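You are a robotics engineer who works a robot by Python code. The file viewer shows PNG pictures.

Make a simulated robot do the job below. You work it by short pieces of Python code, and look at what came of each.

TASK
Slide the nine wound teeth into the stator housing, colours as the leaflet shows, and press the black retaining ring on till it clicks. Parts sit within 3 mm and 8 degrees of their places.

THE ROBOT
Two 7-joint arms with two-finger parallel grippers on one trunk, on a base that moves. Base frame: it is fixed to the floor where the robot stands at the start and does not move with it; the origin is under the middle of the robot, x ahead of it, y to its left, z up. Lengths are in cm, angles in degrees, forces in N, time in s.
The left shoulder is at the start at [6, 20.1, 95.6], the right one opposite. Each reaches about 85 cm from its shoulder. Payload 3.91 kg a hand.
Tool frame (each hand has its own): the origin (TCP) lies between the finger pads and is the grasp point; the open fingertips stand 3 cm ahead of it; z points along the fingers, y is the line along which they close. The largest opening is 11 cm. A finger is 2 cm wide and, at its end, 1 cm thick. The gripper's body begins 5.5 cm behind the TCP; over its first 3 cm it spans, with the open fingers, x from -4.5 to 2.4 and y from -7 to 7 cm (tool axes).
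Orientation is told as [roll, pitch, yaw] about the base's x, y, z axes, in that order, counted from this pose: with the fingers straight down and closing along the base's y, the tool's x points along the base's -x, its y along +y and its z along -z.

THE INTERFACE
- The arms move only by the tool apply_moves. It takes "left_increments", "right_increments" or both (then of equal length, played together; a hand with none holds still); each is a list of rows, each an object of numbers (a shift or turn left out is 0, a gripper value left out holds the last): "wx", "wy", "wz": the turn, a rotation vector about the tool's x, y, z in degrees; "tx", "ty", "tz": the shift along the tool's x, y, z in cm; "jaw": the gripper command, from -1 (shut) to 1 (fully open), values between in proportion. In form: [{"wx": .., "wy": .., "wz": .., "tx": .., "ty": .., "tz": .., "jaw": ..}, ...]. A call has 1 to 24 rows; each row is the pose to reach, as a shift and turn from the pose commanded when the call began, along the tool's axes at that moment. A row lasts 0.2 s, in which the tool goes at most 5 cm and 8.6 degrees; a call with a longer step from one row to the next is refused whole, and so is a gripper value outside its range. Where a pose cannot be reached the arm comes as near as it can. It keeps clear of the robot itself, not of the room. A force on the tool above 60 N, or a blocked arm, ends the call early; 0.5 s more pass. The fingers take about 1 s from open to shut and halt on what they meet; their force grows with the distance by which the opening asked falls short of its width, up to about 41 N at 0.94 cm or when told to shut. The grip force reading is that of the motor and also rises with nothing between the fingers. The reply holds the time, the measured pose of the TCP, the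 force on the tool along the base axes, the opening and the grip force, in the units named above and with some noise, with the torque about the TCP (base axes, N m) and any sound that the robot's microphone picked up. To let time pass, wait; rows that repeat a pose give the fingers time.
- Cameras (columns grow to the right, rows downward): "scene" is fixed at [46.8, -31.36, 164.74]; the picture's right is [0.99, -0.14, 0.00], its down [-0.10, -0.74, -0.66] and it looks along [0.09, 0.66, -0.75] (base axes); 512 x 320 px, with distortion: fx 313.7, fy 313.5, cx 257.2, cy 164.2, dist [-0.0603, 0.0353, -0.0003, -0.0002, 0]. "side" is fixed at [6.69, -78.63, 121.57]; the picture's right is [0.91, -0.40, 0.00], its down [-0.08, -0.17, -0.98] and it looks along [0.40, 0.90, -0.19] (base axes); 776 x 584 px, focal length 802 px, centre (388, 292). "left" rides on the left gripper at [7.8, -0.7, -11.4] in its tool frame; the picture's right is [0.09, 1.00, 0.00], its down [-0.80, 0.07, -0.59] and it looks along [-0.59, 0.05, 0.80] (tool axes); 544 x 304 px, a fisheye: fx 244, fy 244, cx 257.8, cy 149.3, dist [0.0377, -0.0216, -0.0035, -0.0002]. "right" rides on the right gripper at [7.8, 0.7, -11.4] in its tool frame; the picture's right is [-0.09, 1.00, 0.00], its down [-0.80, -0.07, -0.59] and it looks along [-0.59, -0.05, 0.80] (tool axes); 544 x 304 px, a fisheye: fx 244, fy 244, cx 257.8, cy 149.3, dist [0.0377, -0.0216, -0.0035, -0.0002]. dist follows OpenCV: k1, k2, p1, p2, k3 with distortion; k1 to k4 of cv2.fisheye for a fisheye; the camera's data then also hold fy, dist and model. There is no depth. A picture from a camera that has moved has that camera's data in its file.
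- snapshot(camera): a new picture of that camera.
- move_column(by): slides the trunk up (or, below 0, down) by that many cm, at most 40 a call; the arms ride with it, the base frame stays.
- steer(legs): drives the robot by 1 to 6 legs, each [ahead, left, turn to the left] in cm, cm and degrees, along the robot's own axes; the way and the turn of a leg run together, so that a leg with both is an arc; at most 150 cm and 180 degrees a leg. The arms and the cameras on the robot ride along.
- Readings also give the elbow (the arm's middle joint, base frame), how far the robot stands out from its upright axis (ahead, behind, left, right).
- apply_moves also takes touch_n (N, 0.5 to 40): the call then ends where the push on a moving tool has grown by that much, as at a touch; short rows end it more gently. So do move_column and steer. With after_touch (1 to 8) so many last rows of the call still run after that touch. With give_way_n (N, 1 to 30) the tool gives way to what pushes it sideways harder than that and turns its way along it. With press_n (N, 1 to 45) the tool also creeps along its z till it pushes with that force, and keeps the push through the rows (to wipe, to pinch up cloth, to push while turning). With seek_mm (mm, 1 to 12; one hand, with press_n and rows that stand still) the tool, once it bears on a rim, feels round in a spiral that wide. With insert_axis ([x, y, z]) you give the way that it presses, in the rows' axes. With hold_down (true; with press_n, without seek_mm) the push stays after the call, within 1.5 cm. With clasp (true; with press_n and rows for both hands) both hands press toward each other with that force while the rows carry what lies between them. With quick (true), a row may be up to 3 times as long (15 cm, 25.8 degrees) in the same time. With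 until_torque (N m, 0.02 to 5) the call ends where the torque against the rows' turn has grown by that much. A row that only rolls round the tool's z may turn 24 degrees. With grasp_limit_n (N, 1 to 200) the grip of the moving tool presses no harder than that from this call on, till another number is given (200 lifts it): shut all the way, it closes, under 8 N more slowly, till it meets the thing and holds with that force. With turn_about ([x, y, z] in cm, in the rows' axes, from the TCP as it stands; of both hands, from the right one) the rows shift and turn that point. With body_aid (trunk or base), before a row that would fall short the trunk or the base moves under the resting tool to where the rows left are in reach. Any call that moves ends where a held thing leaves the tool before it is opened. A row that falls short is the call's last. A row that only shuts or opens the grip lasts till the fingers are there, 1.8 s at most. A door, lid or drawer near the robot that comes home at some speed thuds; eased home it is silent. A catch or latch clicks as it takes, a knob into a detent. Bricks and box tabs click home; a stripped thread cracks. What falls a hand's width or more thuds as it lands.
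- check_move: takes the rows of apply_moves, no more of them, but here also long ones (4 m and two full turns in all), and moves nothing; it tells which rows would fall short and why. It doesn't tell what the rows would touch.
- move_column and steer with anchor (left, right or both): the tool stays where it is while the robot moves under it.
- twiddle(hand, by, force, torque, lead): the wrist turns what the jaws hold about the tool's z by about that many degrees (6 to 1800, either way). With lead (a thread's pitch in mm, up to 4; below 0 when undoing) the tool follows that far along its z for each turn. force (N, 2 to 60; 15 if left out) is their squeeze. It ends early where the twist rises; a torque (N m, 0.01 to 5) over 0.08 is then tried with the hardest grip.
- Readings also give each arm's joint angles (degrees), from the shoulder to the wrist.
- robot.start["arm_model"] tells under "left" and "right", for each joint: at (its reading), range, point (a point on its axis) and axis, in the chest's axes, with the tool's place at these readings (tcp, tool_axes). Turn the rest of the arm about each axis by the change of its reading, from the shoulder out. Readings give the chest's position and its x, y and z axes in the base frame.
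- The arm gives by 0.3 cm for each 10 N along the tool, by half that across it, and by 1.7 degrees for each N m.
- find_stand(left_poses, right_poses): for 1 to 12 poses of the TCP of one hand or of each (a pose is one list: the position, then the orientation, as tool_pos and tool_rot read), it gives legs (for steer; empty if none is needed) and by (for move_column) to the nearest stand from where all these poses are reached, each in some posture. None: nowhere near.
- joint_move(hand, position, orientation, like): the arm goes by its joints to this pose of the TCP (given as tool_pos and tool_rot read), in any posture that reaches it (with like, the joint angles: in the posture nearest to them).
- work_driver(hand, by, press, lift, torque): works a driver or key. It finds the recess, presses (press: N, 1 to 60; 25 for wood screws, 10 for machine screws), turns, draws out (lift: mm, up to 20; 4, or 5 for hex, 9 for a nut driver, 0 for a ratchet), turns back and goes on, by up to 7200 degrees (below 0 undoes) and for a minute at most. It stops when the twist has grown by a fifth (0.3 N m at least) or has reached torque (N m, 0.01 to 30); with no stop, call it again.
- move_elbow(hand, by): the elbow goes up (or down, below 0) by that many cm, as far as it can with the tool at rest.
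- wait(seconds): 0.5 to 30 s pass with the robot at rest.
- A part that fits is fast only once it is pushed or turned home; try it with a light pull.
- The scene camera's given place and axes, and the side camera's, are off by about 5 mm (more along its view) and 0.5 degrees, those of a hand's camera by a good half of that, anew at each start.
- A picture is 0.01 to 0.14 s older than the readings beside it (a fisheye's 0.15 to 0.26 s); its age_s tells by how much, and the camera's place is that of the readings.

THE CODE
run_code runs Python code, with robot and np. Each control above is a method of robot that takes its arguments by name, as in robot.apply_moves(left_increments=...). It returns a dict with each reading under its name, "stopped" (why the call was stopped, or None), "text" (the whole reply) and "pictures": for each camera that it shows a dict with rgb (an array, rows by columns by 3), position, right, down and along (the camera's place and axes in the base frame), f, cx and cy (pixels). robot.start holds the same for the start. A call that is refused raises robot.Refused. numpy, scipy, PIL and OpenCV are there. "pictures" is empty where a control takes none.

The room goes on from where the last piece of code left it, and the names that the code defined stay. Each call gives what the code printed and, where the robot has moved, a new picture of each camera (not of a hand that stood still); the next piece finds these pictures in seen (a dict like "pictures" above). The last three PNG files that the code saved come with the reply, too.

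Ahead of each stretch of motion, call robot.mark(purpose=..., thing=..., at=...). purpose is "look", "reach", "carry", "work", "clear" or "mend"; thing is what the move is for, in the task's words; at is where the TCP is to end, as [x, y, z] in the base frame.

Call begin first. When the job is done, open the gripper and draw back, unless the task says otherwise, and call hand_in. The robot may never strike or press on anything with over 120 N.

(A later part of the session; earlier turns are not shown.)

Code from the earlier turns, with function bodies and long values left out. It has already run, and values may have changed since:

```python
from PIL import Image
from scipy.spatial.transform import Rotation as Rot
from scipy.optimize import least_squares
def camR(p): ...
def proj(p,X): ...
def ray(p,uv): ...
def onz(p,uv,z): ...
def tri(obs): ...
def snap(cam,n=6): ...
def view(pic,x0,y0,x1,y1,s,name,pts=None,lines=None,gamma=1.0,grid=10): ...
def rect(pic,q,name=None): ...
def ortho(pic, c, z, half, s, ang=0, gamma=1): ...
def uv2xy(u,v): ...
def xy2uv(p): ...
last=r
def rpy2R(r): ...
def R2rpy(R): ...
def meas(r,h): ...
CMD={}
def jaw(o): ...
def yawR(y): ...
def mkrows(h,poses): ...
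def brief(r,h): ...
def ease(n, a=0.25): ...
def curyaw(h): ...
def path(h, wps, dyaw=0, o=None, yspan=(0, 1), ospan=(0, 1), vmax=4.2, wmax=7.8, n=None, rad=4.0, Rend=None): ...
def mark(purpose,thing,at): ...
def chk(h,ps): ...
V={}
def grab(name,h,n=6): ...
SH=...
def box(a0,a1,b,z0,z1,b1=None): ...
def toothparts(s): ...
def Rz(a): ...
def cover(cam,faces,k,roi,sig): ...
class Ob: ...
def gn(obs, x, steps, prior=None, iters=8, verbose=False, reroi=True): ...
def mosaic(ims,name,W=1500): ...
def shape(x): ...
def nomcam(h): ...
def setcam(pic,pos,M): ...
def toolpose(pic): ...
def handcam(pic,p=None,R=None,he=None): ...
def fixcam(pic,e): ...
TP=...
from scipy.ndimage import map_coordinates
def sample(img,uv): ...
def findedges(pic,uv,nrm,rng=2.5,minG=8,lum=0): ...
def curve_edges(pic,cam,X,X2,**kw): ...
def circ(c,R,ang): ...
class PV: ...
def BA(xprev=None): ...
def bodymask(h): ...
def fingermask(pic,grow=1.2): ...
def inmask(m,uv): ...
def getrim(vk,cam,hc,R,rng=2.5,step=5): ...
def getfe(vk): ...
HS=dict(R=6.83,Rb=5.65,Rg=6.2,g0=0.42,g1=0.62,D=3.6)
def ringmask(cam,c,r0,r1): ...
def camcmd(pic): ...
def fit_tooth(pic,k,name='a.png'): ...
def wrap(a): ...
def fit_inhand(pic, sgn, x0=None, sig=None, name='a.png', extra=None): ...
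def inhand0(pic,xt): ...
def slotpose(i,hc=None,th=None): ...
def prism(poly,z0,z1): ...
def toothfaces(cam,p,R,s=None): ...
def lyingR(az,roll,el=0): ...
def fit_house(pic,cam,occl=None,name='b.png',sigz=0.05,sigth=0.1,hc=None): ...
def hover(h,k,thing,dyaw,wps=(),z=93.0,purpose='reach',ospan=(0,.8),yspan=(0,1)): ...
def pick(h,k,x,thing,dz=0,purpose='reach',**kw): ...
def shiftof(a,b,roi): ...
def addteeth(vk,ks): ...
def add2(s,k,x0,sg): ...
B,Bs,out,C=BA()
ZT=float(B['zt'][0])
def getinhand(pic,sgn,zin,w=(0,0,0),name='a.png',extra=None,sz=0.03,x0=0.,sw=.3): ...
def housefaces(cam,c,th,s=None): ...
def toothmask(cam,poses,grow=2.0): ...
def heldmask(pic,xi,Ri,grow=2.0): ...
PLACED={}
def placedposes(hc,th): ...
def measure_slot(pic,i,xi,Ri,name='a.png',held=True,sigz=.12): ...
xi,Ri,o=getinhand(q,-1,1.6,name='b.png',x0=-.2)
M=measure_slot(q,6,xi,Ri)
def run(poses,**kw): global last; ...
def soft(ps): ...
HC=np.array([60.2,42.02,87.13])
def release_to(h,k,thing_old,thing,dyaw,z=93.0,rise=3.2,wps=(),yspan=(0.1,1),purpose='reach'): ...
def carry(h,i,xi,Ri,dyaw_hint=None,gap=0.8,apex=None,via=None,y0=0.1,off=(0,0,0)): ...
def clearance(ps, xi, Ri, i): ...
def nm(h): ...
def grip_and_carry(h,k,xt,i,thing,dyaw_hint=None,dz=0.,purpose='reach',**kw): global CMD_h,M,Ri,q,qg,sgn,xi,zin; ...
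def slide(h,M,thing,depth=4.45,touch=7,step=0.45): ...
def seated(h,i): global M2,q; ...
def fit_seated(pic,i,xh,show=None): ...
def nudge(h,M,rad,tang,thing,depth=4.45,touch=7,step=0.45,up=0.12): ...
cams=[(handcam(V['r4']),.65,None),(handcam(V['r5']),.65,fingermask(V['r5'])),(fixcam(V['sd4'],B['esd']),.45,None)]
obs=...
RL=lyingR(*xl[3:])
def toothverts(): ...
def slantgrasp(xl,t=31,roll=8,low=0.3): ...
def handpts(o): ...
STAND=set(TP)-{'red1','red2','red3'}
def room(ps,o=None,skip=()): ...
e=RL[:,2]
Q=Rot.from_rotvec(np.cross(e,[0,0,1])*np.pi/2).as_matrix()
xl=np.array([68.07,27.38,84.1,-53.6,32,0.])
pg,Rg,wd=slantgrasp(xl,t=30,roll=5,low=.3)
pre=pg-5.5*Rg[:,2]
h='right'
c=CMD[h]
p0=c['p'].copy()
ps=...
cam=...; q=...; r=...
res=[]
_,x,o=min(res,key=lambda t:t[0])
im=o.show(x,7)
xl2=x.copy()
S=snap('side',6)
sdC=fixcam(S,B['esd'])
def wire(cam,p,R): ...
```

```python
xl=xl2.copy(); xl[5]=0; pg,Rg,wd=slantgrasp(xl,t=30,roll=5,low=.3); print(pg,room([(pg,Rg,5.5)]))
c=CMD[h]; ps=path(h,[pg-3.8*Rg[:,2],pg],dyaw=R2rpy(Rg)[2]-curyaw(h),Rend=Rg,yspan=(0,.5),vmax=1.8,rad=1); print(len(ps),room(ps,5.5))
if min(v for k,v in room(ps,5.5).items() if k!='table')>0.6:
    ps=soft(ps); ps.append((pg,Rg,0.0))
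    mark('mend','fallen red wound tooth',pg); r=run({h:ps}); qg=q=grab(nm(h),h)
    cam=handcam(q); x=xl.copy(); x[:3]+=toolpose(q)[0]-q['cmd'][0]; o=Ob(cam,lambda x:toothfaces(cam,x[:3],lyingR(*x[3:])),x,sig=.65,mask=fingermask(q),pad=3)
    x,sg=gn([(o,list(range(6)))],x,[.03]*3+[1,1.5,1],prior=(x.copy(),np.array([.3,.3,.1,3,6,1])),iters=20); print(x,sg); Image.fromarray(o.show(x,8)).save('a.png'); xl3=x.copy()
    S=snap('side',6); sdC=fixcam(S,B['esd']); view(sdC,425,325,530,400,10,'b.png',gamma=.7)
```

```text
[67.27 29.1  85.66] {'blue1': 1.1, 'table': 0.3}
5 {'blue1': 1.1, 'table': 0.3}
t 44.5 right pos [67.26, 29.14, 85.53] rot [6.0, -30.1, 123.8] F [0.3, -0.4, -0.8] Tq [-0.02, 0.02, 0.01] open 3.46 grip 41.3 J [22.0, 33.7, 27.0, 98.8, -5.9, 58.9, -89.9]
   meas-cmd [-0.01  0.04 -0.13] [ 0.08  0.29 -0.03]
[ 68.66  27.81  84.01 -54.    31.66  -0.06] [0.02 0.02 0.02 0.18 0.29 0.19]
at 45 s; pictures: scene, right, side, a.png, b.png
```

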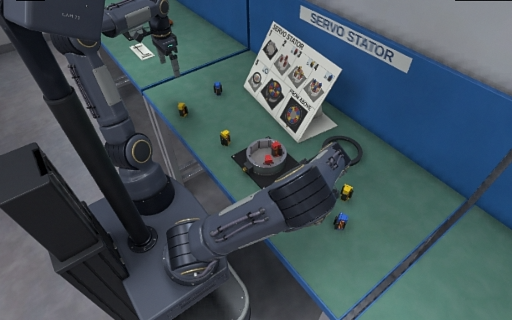

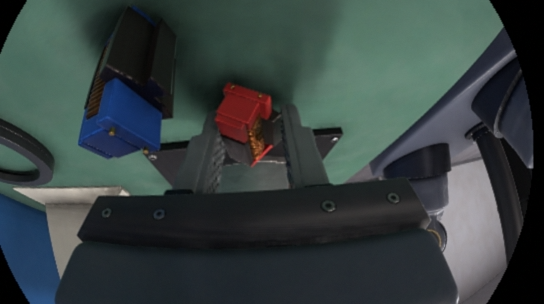

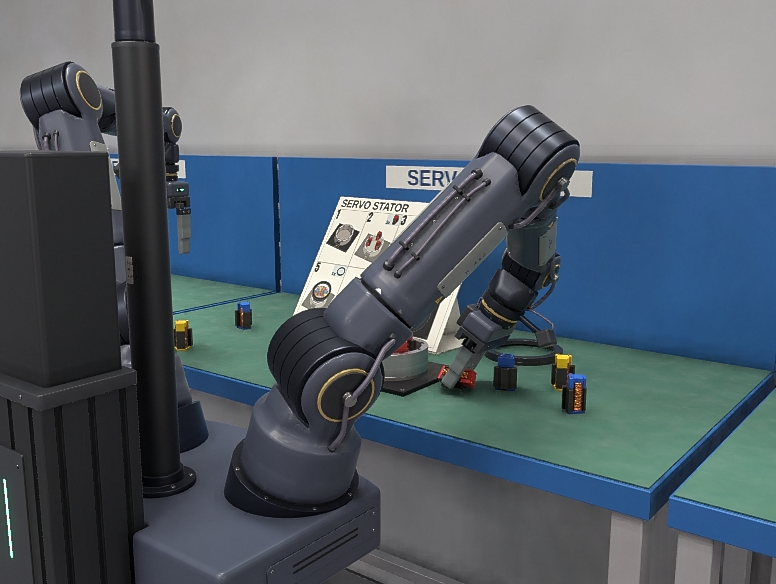

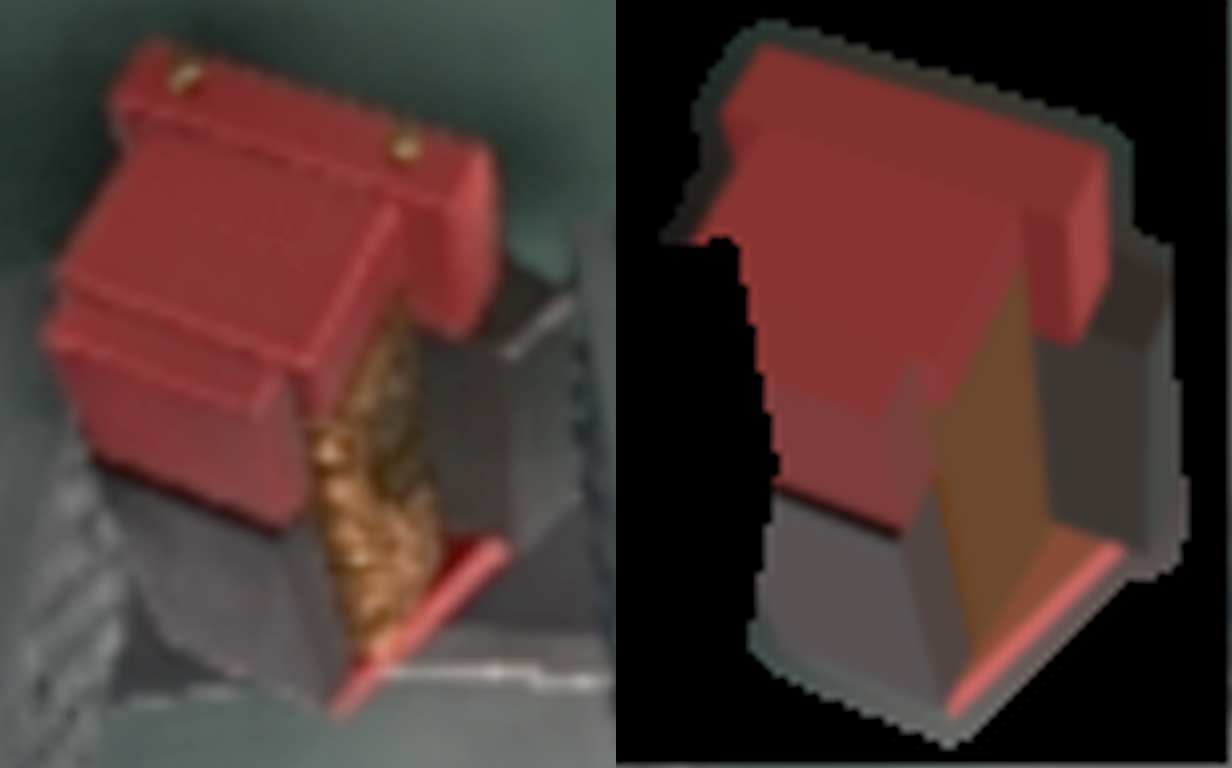

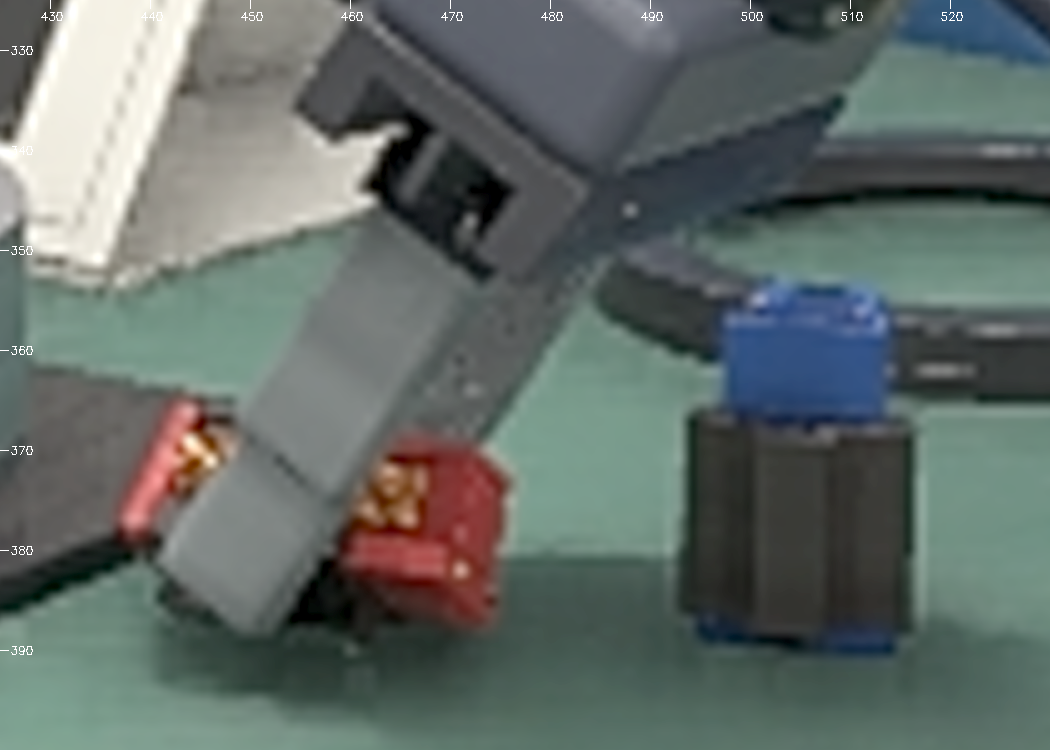

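```python
p,R=toolpose(q); RL=lyingR(*xl3[3:]); pth=R.T@(xl3[:3]-p); Rth=R.T@RL
def upright(R,Rth,dy=0):
    e=R@Rth[:,2]; ax=np.cross(e,[0,0,1]); Q=Rot.from_rotvec(ax/np.linalg.norm(ax)*np.arccos(e[2])).as_matrix(); return Rz(dy)@Q@R
Rp=upright(R,Rth,-8); spot=np.r_[uv2xy(63.5,-23),ZT]; pp=spot-Rp@pth; tgt=pp+[0,0,1.0]
c=CMD[h]; ps=soft(path(h,[c['p']+[0,0,7.5],pp+[0,0,7],tgt],dyaw=R2rpy(Rp)[2]-curyaw(h),Rend=Rp,yspan=(.1,.88),vmax=3,rad=5,wmax=8))
ps=[(a,b,0.0) for a,b,_ in ps]; print(len(ps),tgt,R2rpy(Rp),room(ps[2:],3.5),chk(h,ps))
if len(ps)<=24 and min(room(ps[2:],3.5).values())>0.9:
    mark('mend','fallen red wound tooth',tgt); r=run({h:ps}); q=grab(nm(h),h)
    cam0=handcam(q,np.zeros(3),np.eye(3)); x=np.zeros(6)
    o=Ob(cam0,lambda x:toothfaces(cam0,pth+x[:3],Rot.from_rotvec(x[3:],degrees=True).as_matrix()@Rth),x,sig=.65,mask=fingermask(q),pad=3)
    x,sg=gn([(o,list(range(6)))],x,[.03]*3+[1]*3,prior=(x.copy(),np.array([.2,.2,.2,3,3,3])),iters=20); print('in-hand change',x); Image.fromarray(o.show(x,8)).save('a.png')
    pth2=pth+x[:3]; Rth2=Rot.from_rotvec(x[3:],degrees=True).as_matrix()@Rth; p,R=toolpose(q); print('axis',(R@Rth2)[:,2],'top',p+R@pth2)
    S=snap('side',6); sdC=fixcam(S,B['esd']); uv=proj(sdC,p+R@pth2)[0]; view(sdC,int(uv[0])-90,int(uv[1])-40,int(uv[0])+40,int(uv[1])+60,9,'b.png',gamma=.7,lines=wire(sdC,p+R@pth2,R@Rth2))
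```

```text
21 [65.75 11.43 86.43] [  1.61  59.93 114.16] {'blue1': 2.1, 'table': 2.1} every row is in reach
t 49.1 right pos [65.73, 11.56, 86.38] rot [1.8, 60.0, 114.4] F [0.2, 0.6, -2.1] Tq [0.04, 0.03, 0.01] open 3.46 grip 40.9 J [-10.0, 36.6, 5.9, 122.2, -69.0, 90.7, -17.6]
   meas-cmd [-0.02  0.13 -0.05] [-0.1   0.06  0.08]
in-hand change [ 0.02 -0.   -0.02 -1.31 -0.19  0.25]
axis [0.01 0.   1.  ] top [66.83 10.3  88.24]
at 49 s; pictures: scene, right, side, a.png, b.png
```

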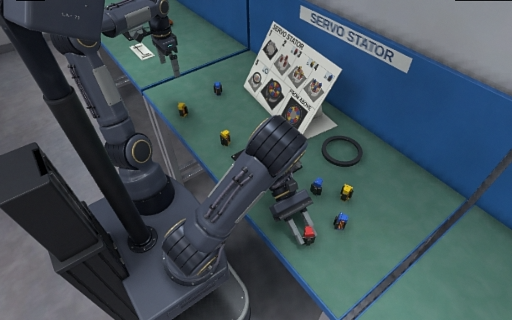

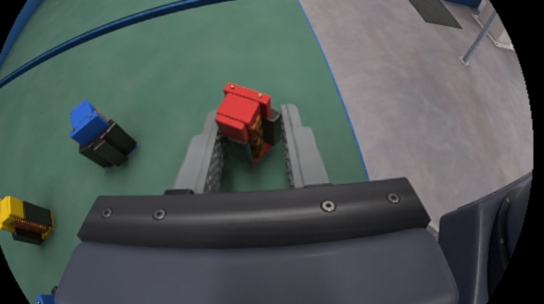

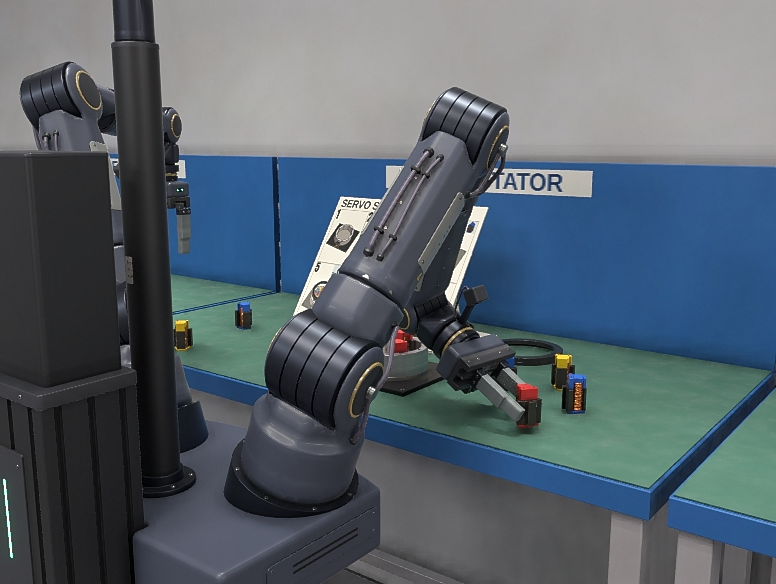

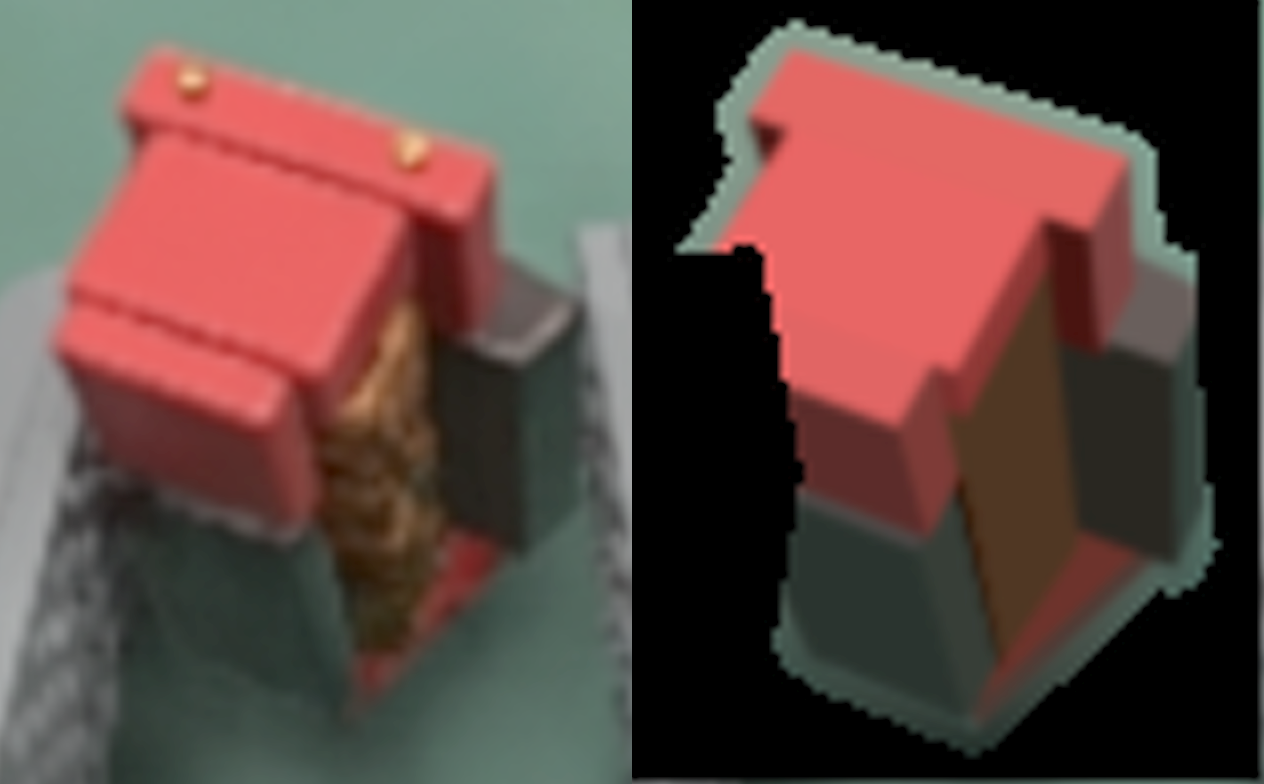

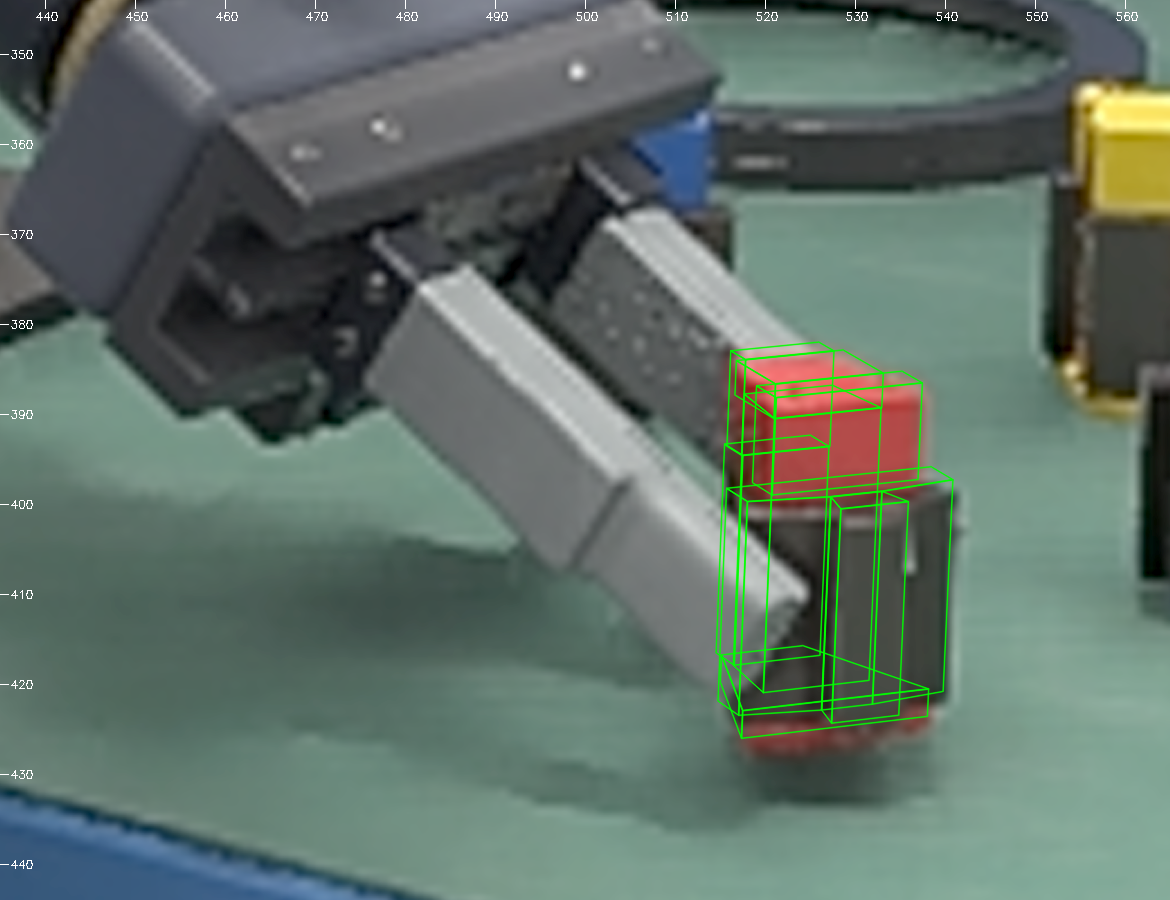

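```python
c=CMD[h]; ps=[(c['p']-[0,0,z],c['R'],0.0) for z in(.35,.65,.9,1.1,1.3,1.5)]
mark('mend','fallen red wound tooth',c['p']-[0,0,.85]); r=run({h:ps},touch_n=4)
p,R=meas(r,h); top=p+R@pth2; a=(R@Rth2)[:,0]; TP['red1']=[top[0],top[1],float(np.degrees(np.arctan2(a[1],a[0])))]; print(top,TP['red1'])
if r['stopped'] and abs(top[2]-ZT)<0.35:
    c=CMD[h]; p0=c['p'].copy(); zt=c['R'][:,2]; mark('clear','fallen red wound tooth',p0-4*zt)
    r=run({h:[(p0,c['R'],5.5)]})
    tgt=np.array([top[0],top[1],93.0]); yaw=TP['red1'][2]+270
    ps=soft(path(h,[p0-3.5*zt+[0,0,1.5],p0-3.5*zt+[0,0,7],tgt+[0,0,2.5],tgt],dyaw=yaw-curyaw(h),o=4.4,ospan=(.4,.8),yspan=(.2,.92),rad=3,wmax=8))
    STAND.add('red1'); print(len(ps),[room([x_],5.5).get('red1') for x_ in ps],room(ps,5.5,skip=('red1',)),chk(h,ps))
```

```text
t 50.6 right pos [65.67, 11.47, 85.56] rot [1.8, 60.0, 114.5] F [-0.3, -0.2, -1.3] Tq [0.03, 0.01, 0.02] open 3.44 grip 40.8 J [-9.9, 37.9, 5.6, 122.2, -69.3, 90.0, -16.5]
   meas-cmd [-0.08  0.04  0.  ] [-0.1   0.06  0.18]
    ["stopped in row 5 (right hand): the force on the tool changed by as much as was asked; the commanded pose now lies on the row's line, as far along as the tool got"]
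[66.67 10.31 87.47] [np.float64(66.67476801537659), np.float64(10.31172993480917), -94.73979666879389]
t 51.5 right pos [65.62, 11.45, 85.58] rot [1.9, 60.0, 114.5] F [0.5, 0.2, 1.1] Tq [0.02, -0.02, -0.05] open 5.46 grip 0.1 J [-9.9, 37.9, 5.6, 122.3, -69.3, 90.0, -16.5]
   meas-cmd [-0.13  0.02  0.02] [-0.12  0.1   0.09]
    {'left_mean force': [0.15, -0.39, -0.24], 'right_mean force': [-0.23, 0.04, -0.38]}
21 [0.1, 0.1, 0.1, 0.1, 0.1, 0.3, 0.8, 1.3, 1.9, 2.7, 3.4, None, None, None, None, None, 3.6, 3.1, 2.8, 2.8, 2.7] {'table': 1.3} every row is in reach
at 52 s; pictures: scene, right, side
```

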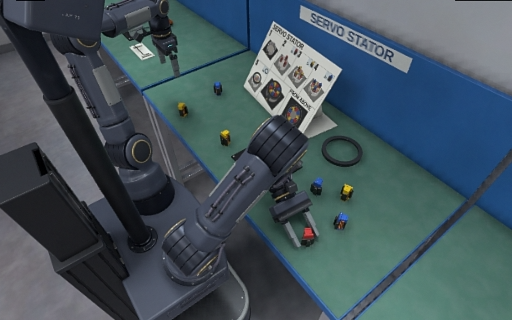

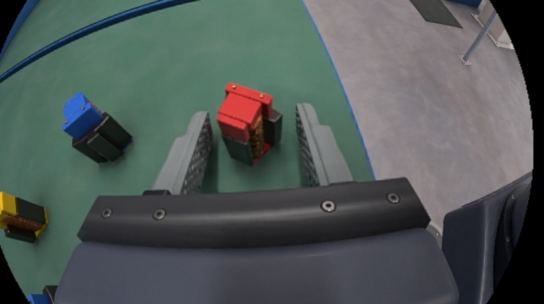

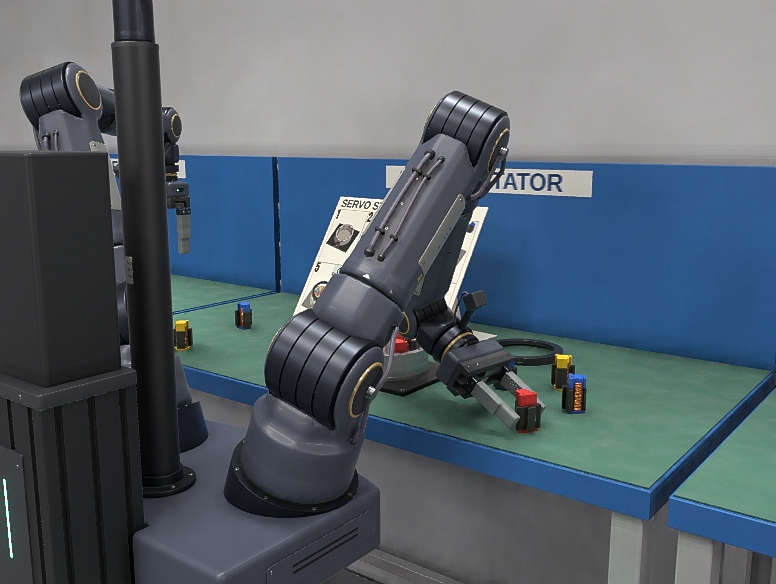

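```python
mark('reach','red wound tooth',tgt); r=run({h:ps}); q=grab(nm(h),h); xt=fit_tooth(q,'red1')
```

```text
t 56.0 right pos [66.69, 10.38, 92.9] rot [-0.3, -0.1, 175.0] F [-1.2, -0.2, 0.1] Tq [-0.03, -0.02, 0.0] open 4.47 grip 0.0 J [15.7, 1.4, 7.7, 113.7, -22.1, 63.8, -144.9]
   meas-cmd [ 0.02  0.07 -0.1 ] [ 0.31  0.07 -0.26]
tooth red1 [ 66.72  10.31  87.27 -94.75] prior [ 66.67  10.31 -94.74] cost 0.246 tool meas-cmd [ 0.07  0.   -0.06]
at 56 s; pictures: scene, right, side, a.png
```

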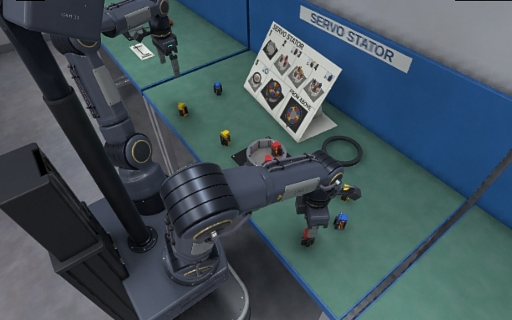

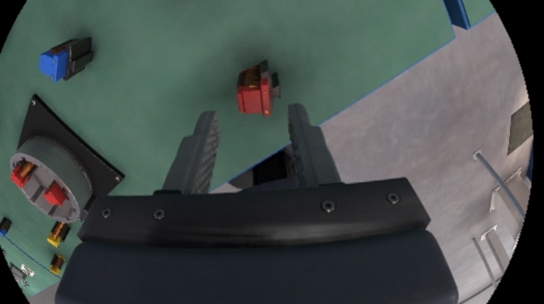

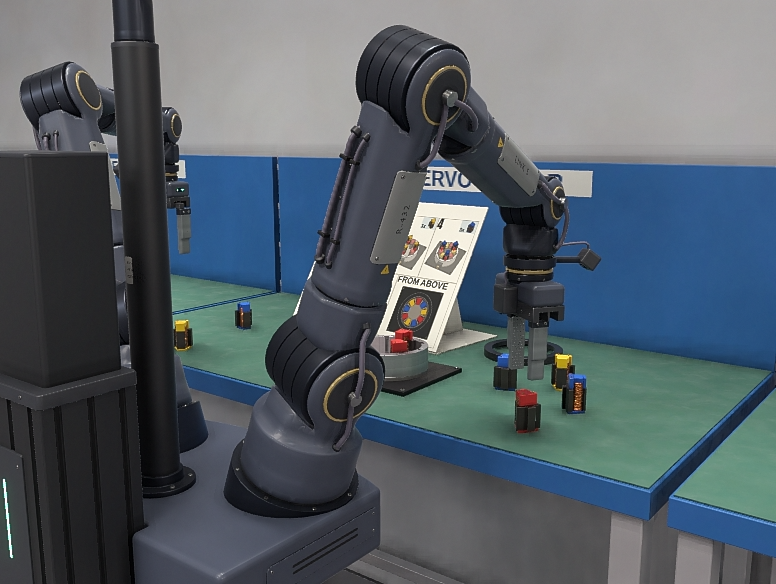

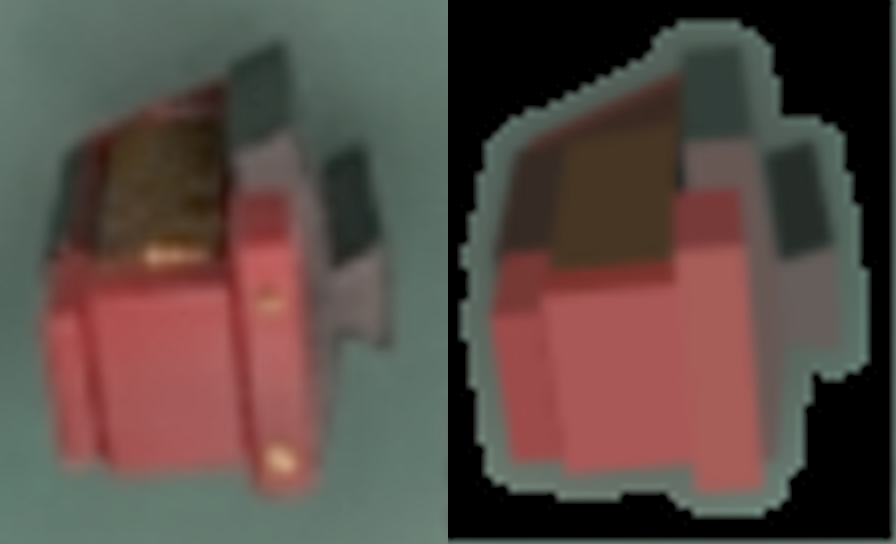

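```python
def ease(n,a=0.18):
    t=np.linspace(0,1,1001); v=np.minimum(1,np.minimum(t/a,(1-t)/a)); s=np.cumsum(v); s=(s-s[0])/(s[-1]-s[0])
    return np.interp(np.arange(1,n+1)/n,t,s)
def carry(h,i,xi,Ri,dyaw_hint=None,gap=0.4,apex=3.1,via=None,y0=0.07,off=(0,0,0)):
    ps_,Rs=slotpose(i); top=ps_+[0,0,gap+SH['H']]; Rt=Rs@Ri.T; yaw=R2rpy(Rt)[2]; Rt=yawR(yaw)
    tgt=top-Rt@xi[:3]+np.array(off); dy=wrap(yaw-curyaw(h))
    if dyaw_hint is not None: dy+=360*round((dyaw_hint-dy)/360)
    p0=CMD[h]['p']; zt=tgt[2]+apex; d=tgt-p0; d[2]=0; u=d/np.linalg.norm(d)
    w1=np.r_[p0[:2]+u[:2]*0.5,zt]; w2=np.r_[tgt[:2],zt]; t1=tgt+[0,0,.35]
    ps=path(h,[w1]+(via or [])+[w2,t1],dyaw=dy,yspan=(y0,0.96),rad=4.5,vmax=4.2,wmax=8.4)
    ps+=[(tgt+[0,0,.06],Rt,0),(tgt,Rt,0),(tgt,Rt,0)]
    ps=[(p,R,0.0) for p,R,o in ps]
    print('rows',len(ps),'dyaw',round(dy,1),'target',tgt,chk(h,ps[:24]))
    return ps,tgt
STAND.discard('red1')
grip_and_carry('right','red1',xt,3,'red wound tooth',dyaw_hint=-117)
```

```text
t 58.3 right pos [66.57, 10.32, 88.82] rot [-0.3, 0.0, 175.0] F [-1.3, 0.4, 2.3] Tq [0.09, 0.07, -0.02] open 2.36 grip 41.2 J [16.8, 5.4, 6.3, 117.6, -24.5, 55.7, -143.3]
   meas-cmd [-0.15  0.01 -0.14] [ 0.3  -0.03 -0.25]
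inhand [-0.02  0.02  1.6   0.03 -0.14 -0.13] sd [0.01 0.01 0.02 0.16 0.21 0.24] cost 0.232
rows 23 dyaw -116.9 target [56.81 44.08 94.49] every row is in reach
clearance 0.85
t 63.0 right pos [56.74, 43.91, 94.45] rot [0.0, -0.1, 58.4] F [-0.4, 0.3, -2.4] Tq [0.01, 0.01, 0.02] open 2.35 grip 41.0 J [-29.6, 36.7, 13.1, 87.0, -24.0, 72.3, 21.6]
   meas-cmd [-0.07 -0.17 -0.04] [ 0.09 -0.05  0.01]
slip px [-0.47 -0.59]
inhand [-0.03  0.01  1.59 -0.06  0.05 -0.05] sd [0.01 0.01 0.01 0.08 0.1  0.14] cost 0.551
house [60.36 41.97 86.93 28.45] sd [0.002, 0.001, 0.004, 0.033] cost 0.4 | dev [ 0.01 -0.16 -0.03]
needed shift [0.14 0.09 0.  ] (radial,tang) [-0.07 -0.15] rot (rad,tan,z) [ 0.14  0.05 -0.07] bottom above rim 0.57
at 63 s; pictures: scene, right, side, c.png, b.png, a.png
```

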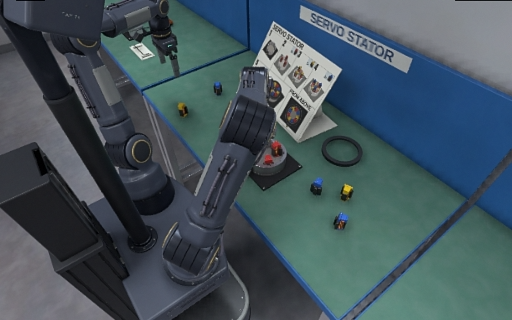

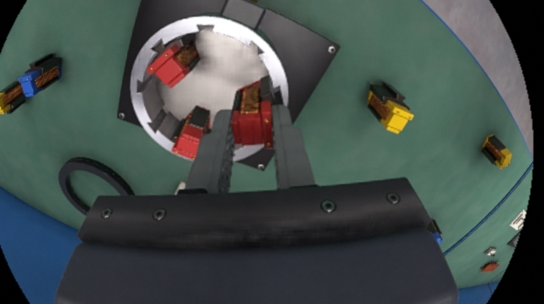

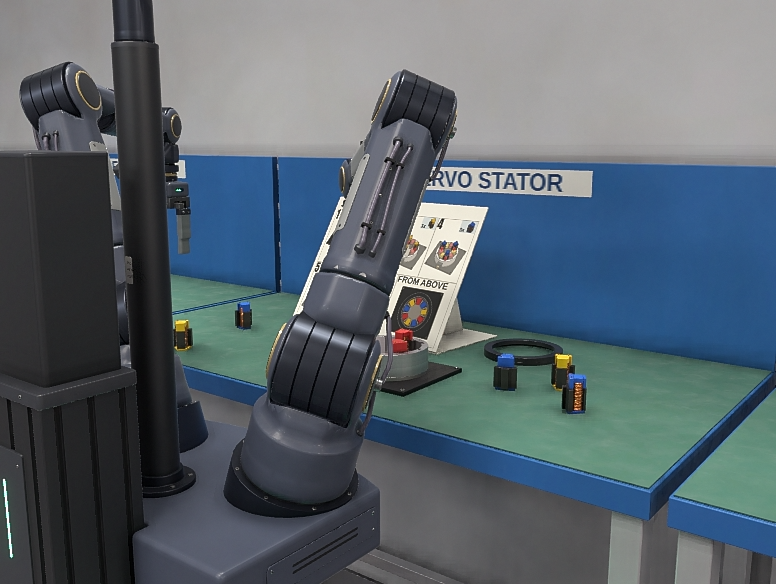

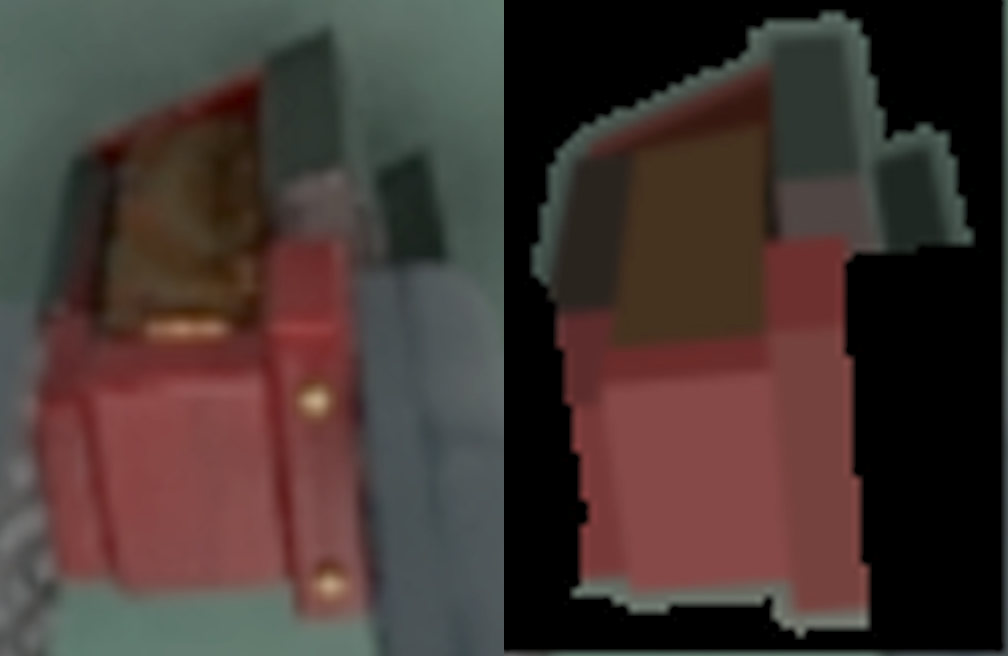

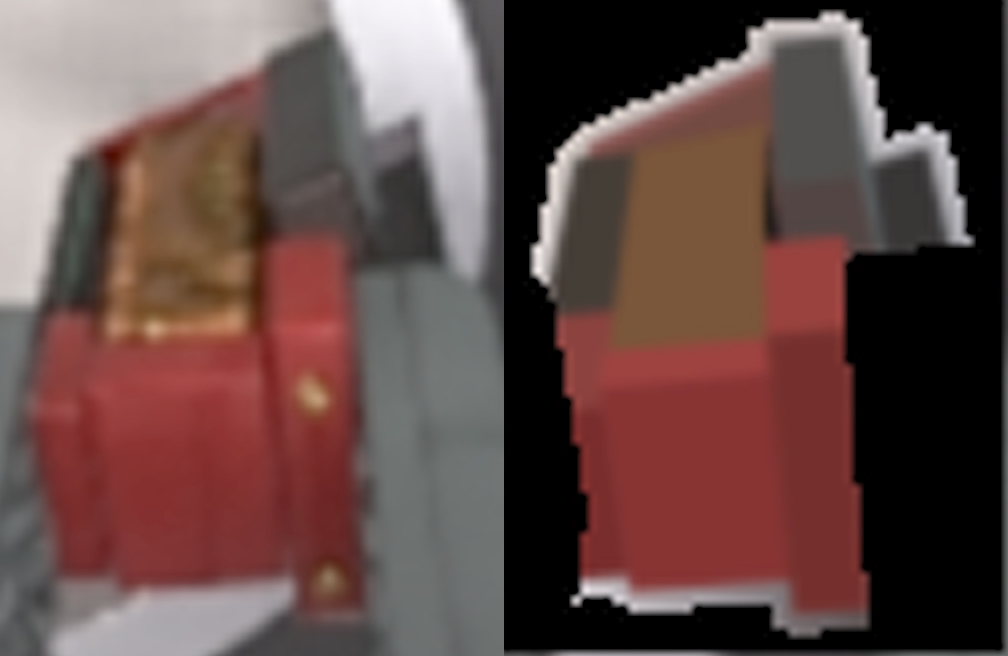

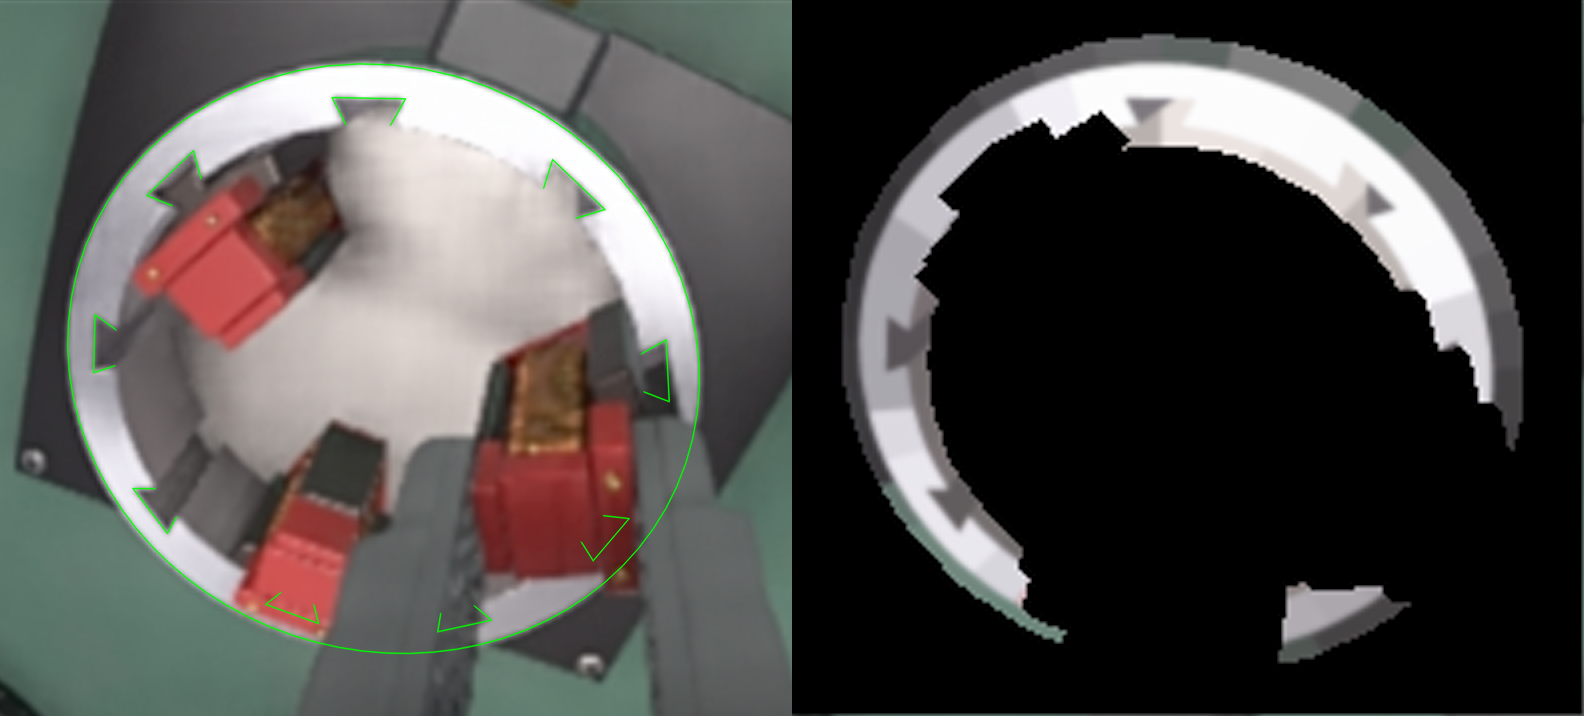

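```python
def screwpos(pic,cam,X):
    # disc of radius 0.33 on the plate, matched by its outline against the dark plate
    uv=proj(cam,X)[0]; best=None; g=pic['rgb'].astype(np.float32).mean(2); ang=np.arange(0,360,15.)
    di=proj(cam,circ(X,.24,ang))-uv; do=proj(cam,circ(X,.46,ang))-uv
    G=np.mgrid[-4:4.01:.1,-4:4.01:.1].reshape(2,-1).T+uv
    f=lambda d:map_coordinates(np.minimum(g,np.median(g[int(uv[1])-8:int(uv[1])+8,int(uv[0])-8:int(uv[0])+8])+45),[(G[:,None,:]+d)[...,1],(G[:,None,:]+d)[...,0]],order=1).mean(1)
    s=f(di)-f(do); return G[s.argmax()]
def plate_fit(pic,which):
    cam=handcam(pic); pl=B['pl']; S_={'N':(-1,-1),'L':(-1,1),'R':(1,-1),'F':(1,1)}
    W=lambda x,k:x[:3]+Rz(x[3])@[S_[k][0]*pl[4],S_[k][1]*pl[5],0]
    uv={k:screwpos(pic,cam,W(pl,k)) for k in which}
    sol=least_squares(lambda x:np.concatenate([proj(cam,W(x,k))[0]-uv[k] for k in which]),pl[:4]); print(sol.x,'rim z would be',round(sol.x[2]+4.28,2),sol.fun,{k:v.round(1).tolist() for k,v in uv.items()})
plate_fit(q,'RFL'); plate_fit(V['r8'],'NRF'); plate_fit(V['r10'],'NF')
for sz in(.001,): Mb=measure_slot(q,3,xi,Ri,name=None,sigz=sz)
c_,M_=nomcam('right'); R1=(M_.T@camR(q)).T; print(q['position']-R1@c_,q['meas'][0],q['cmd'][0],last.get('right_mean force'))
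cam=handcam(q); p,R=toolpose(q); L=[]
for MM in (M,):
    x=MM['x']; a0=np.sqrt(HS['Rb']**2-HS['g0']**2); L.append(proj(cam,x[:3]+np.array([[a0,-HS['g0'],0],[HS['Rg'],-HS['g1'],0],[HS['Rg'],HS['g1'],0],[a0,HS['g0'],0]])@Rz(x[3]+120).T))
Image.fromarray(np.hstack([view(q,255,70,295,115,18,None,gamma=.7),view(q,255,70,295,115,18,None,gamma=.7,lines=L+wire(cam,p+R@xi[:3],R@Ri))])).save('a.png')
```

```text
[60.28 41.92 82.68 28.33] rim z would be 86.96 [-0.06 -0.28  0.36  0.31 -0.26  0.01] {'R': [121.5, 114.7], 'F': [260.2, 165.3], 'L': [331.5, 49.0]}
[60.16 42.02 82.77 28.51] rim z would be 87.05 [ 0.09 -0.39  0.26  0.75 -0.42 -0.23] {'N': [176.4, 64.9], 'R': [265.4, 166.5], 'F': [398.7, 96.0]}
[60.16 41.96 82.95 28.5 ] rim z would be 87.23 [-0.  0.  0. -0.] {'N': [158.3, 79.5], 'F': [416.7, 111.1]}
house [60.3  42.   87.13 28.25] sd [0.002, 0.002, 0.001, 0.038] cost 0.591 | dev [ 0.01 -0.16 -0.03]
needed shift [0.09 0.14 0.  ] (radial,tang) [ 0.   -0.16] rot (rad,tan,z) [ 0.14  0.05 -0.26] bottom above rim 0.37
[56.9  43.93 94.46] [56.74 43.91 94.45] [56.81 44.08 94.49] None
at 63 s; pictures: a.png
```

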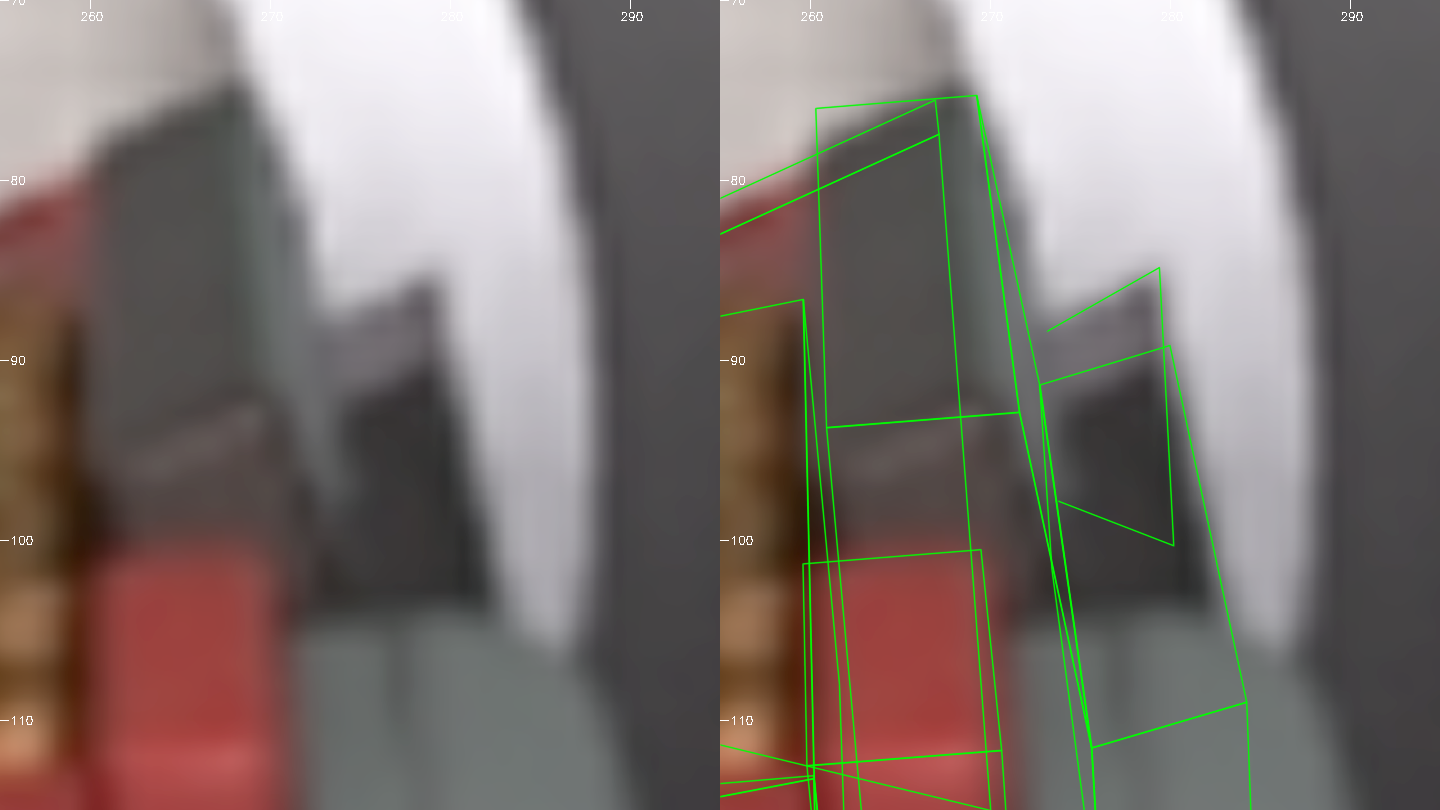

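```python
M['err']=M['Rs']@[-0.05,-0.14,0]; M['h']=0.4
r=slide('right',M,'red wound tooth'); seated('right',3)
```

```text
t 66.0 right pos [56.82, 44.25, 90.23] rot [-0.1, 0.2, 58.6] F [-1.8, -1.2, -0.4] Tq [-0.08, -0.03, 0.02] open 2.35 grip 41.0 J [-28.0, 40.1, 13.3, 90.1, -26.4, 66.5, 23.4]
   meas-cmd [-0.1   0.06  0.  ] [-0.07 -0.01  0.27]
    ["stopped in row 12 (right hand): the force on the tool changed by as much as was asked; the commanded pose now lies on the row's line, as far along as the tool got"]
inhand [-0.04 -0.    1.64  0.77 -0.93 -0.05] sd [0.01 0.01 0.02 0.13 0.16 0.19] cost 0.509
house [60.21 42.05 87.09 28.53] sd [0.001, 0.001, 0.003, 0.027] cost 0.451 | dev [-0.14 -0.02  0.04]
needed shift [-0.09 -0.07  0.  ] (radial,tang) [0.04 0.11] rot (rad,tan,z) [ 0.7  -0.88 -0.08] bottom above rim -3.82
kinematic depth 3.81
at 66 s; pictures: scene, right, side, a.png
```

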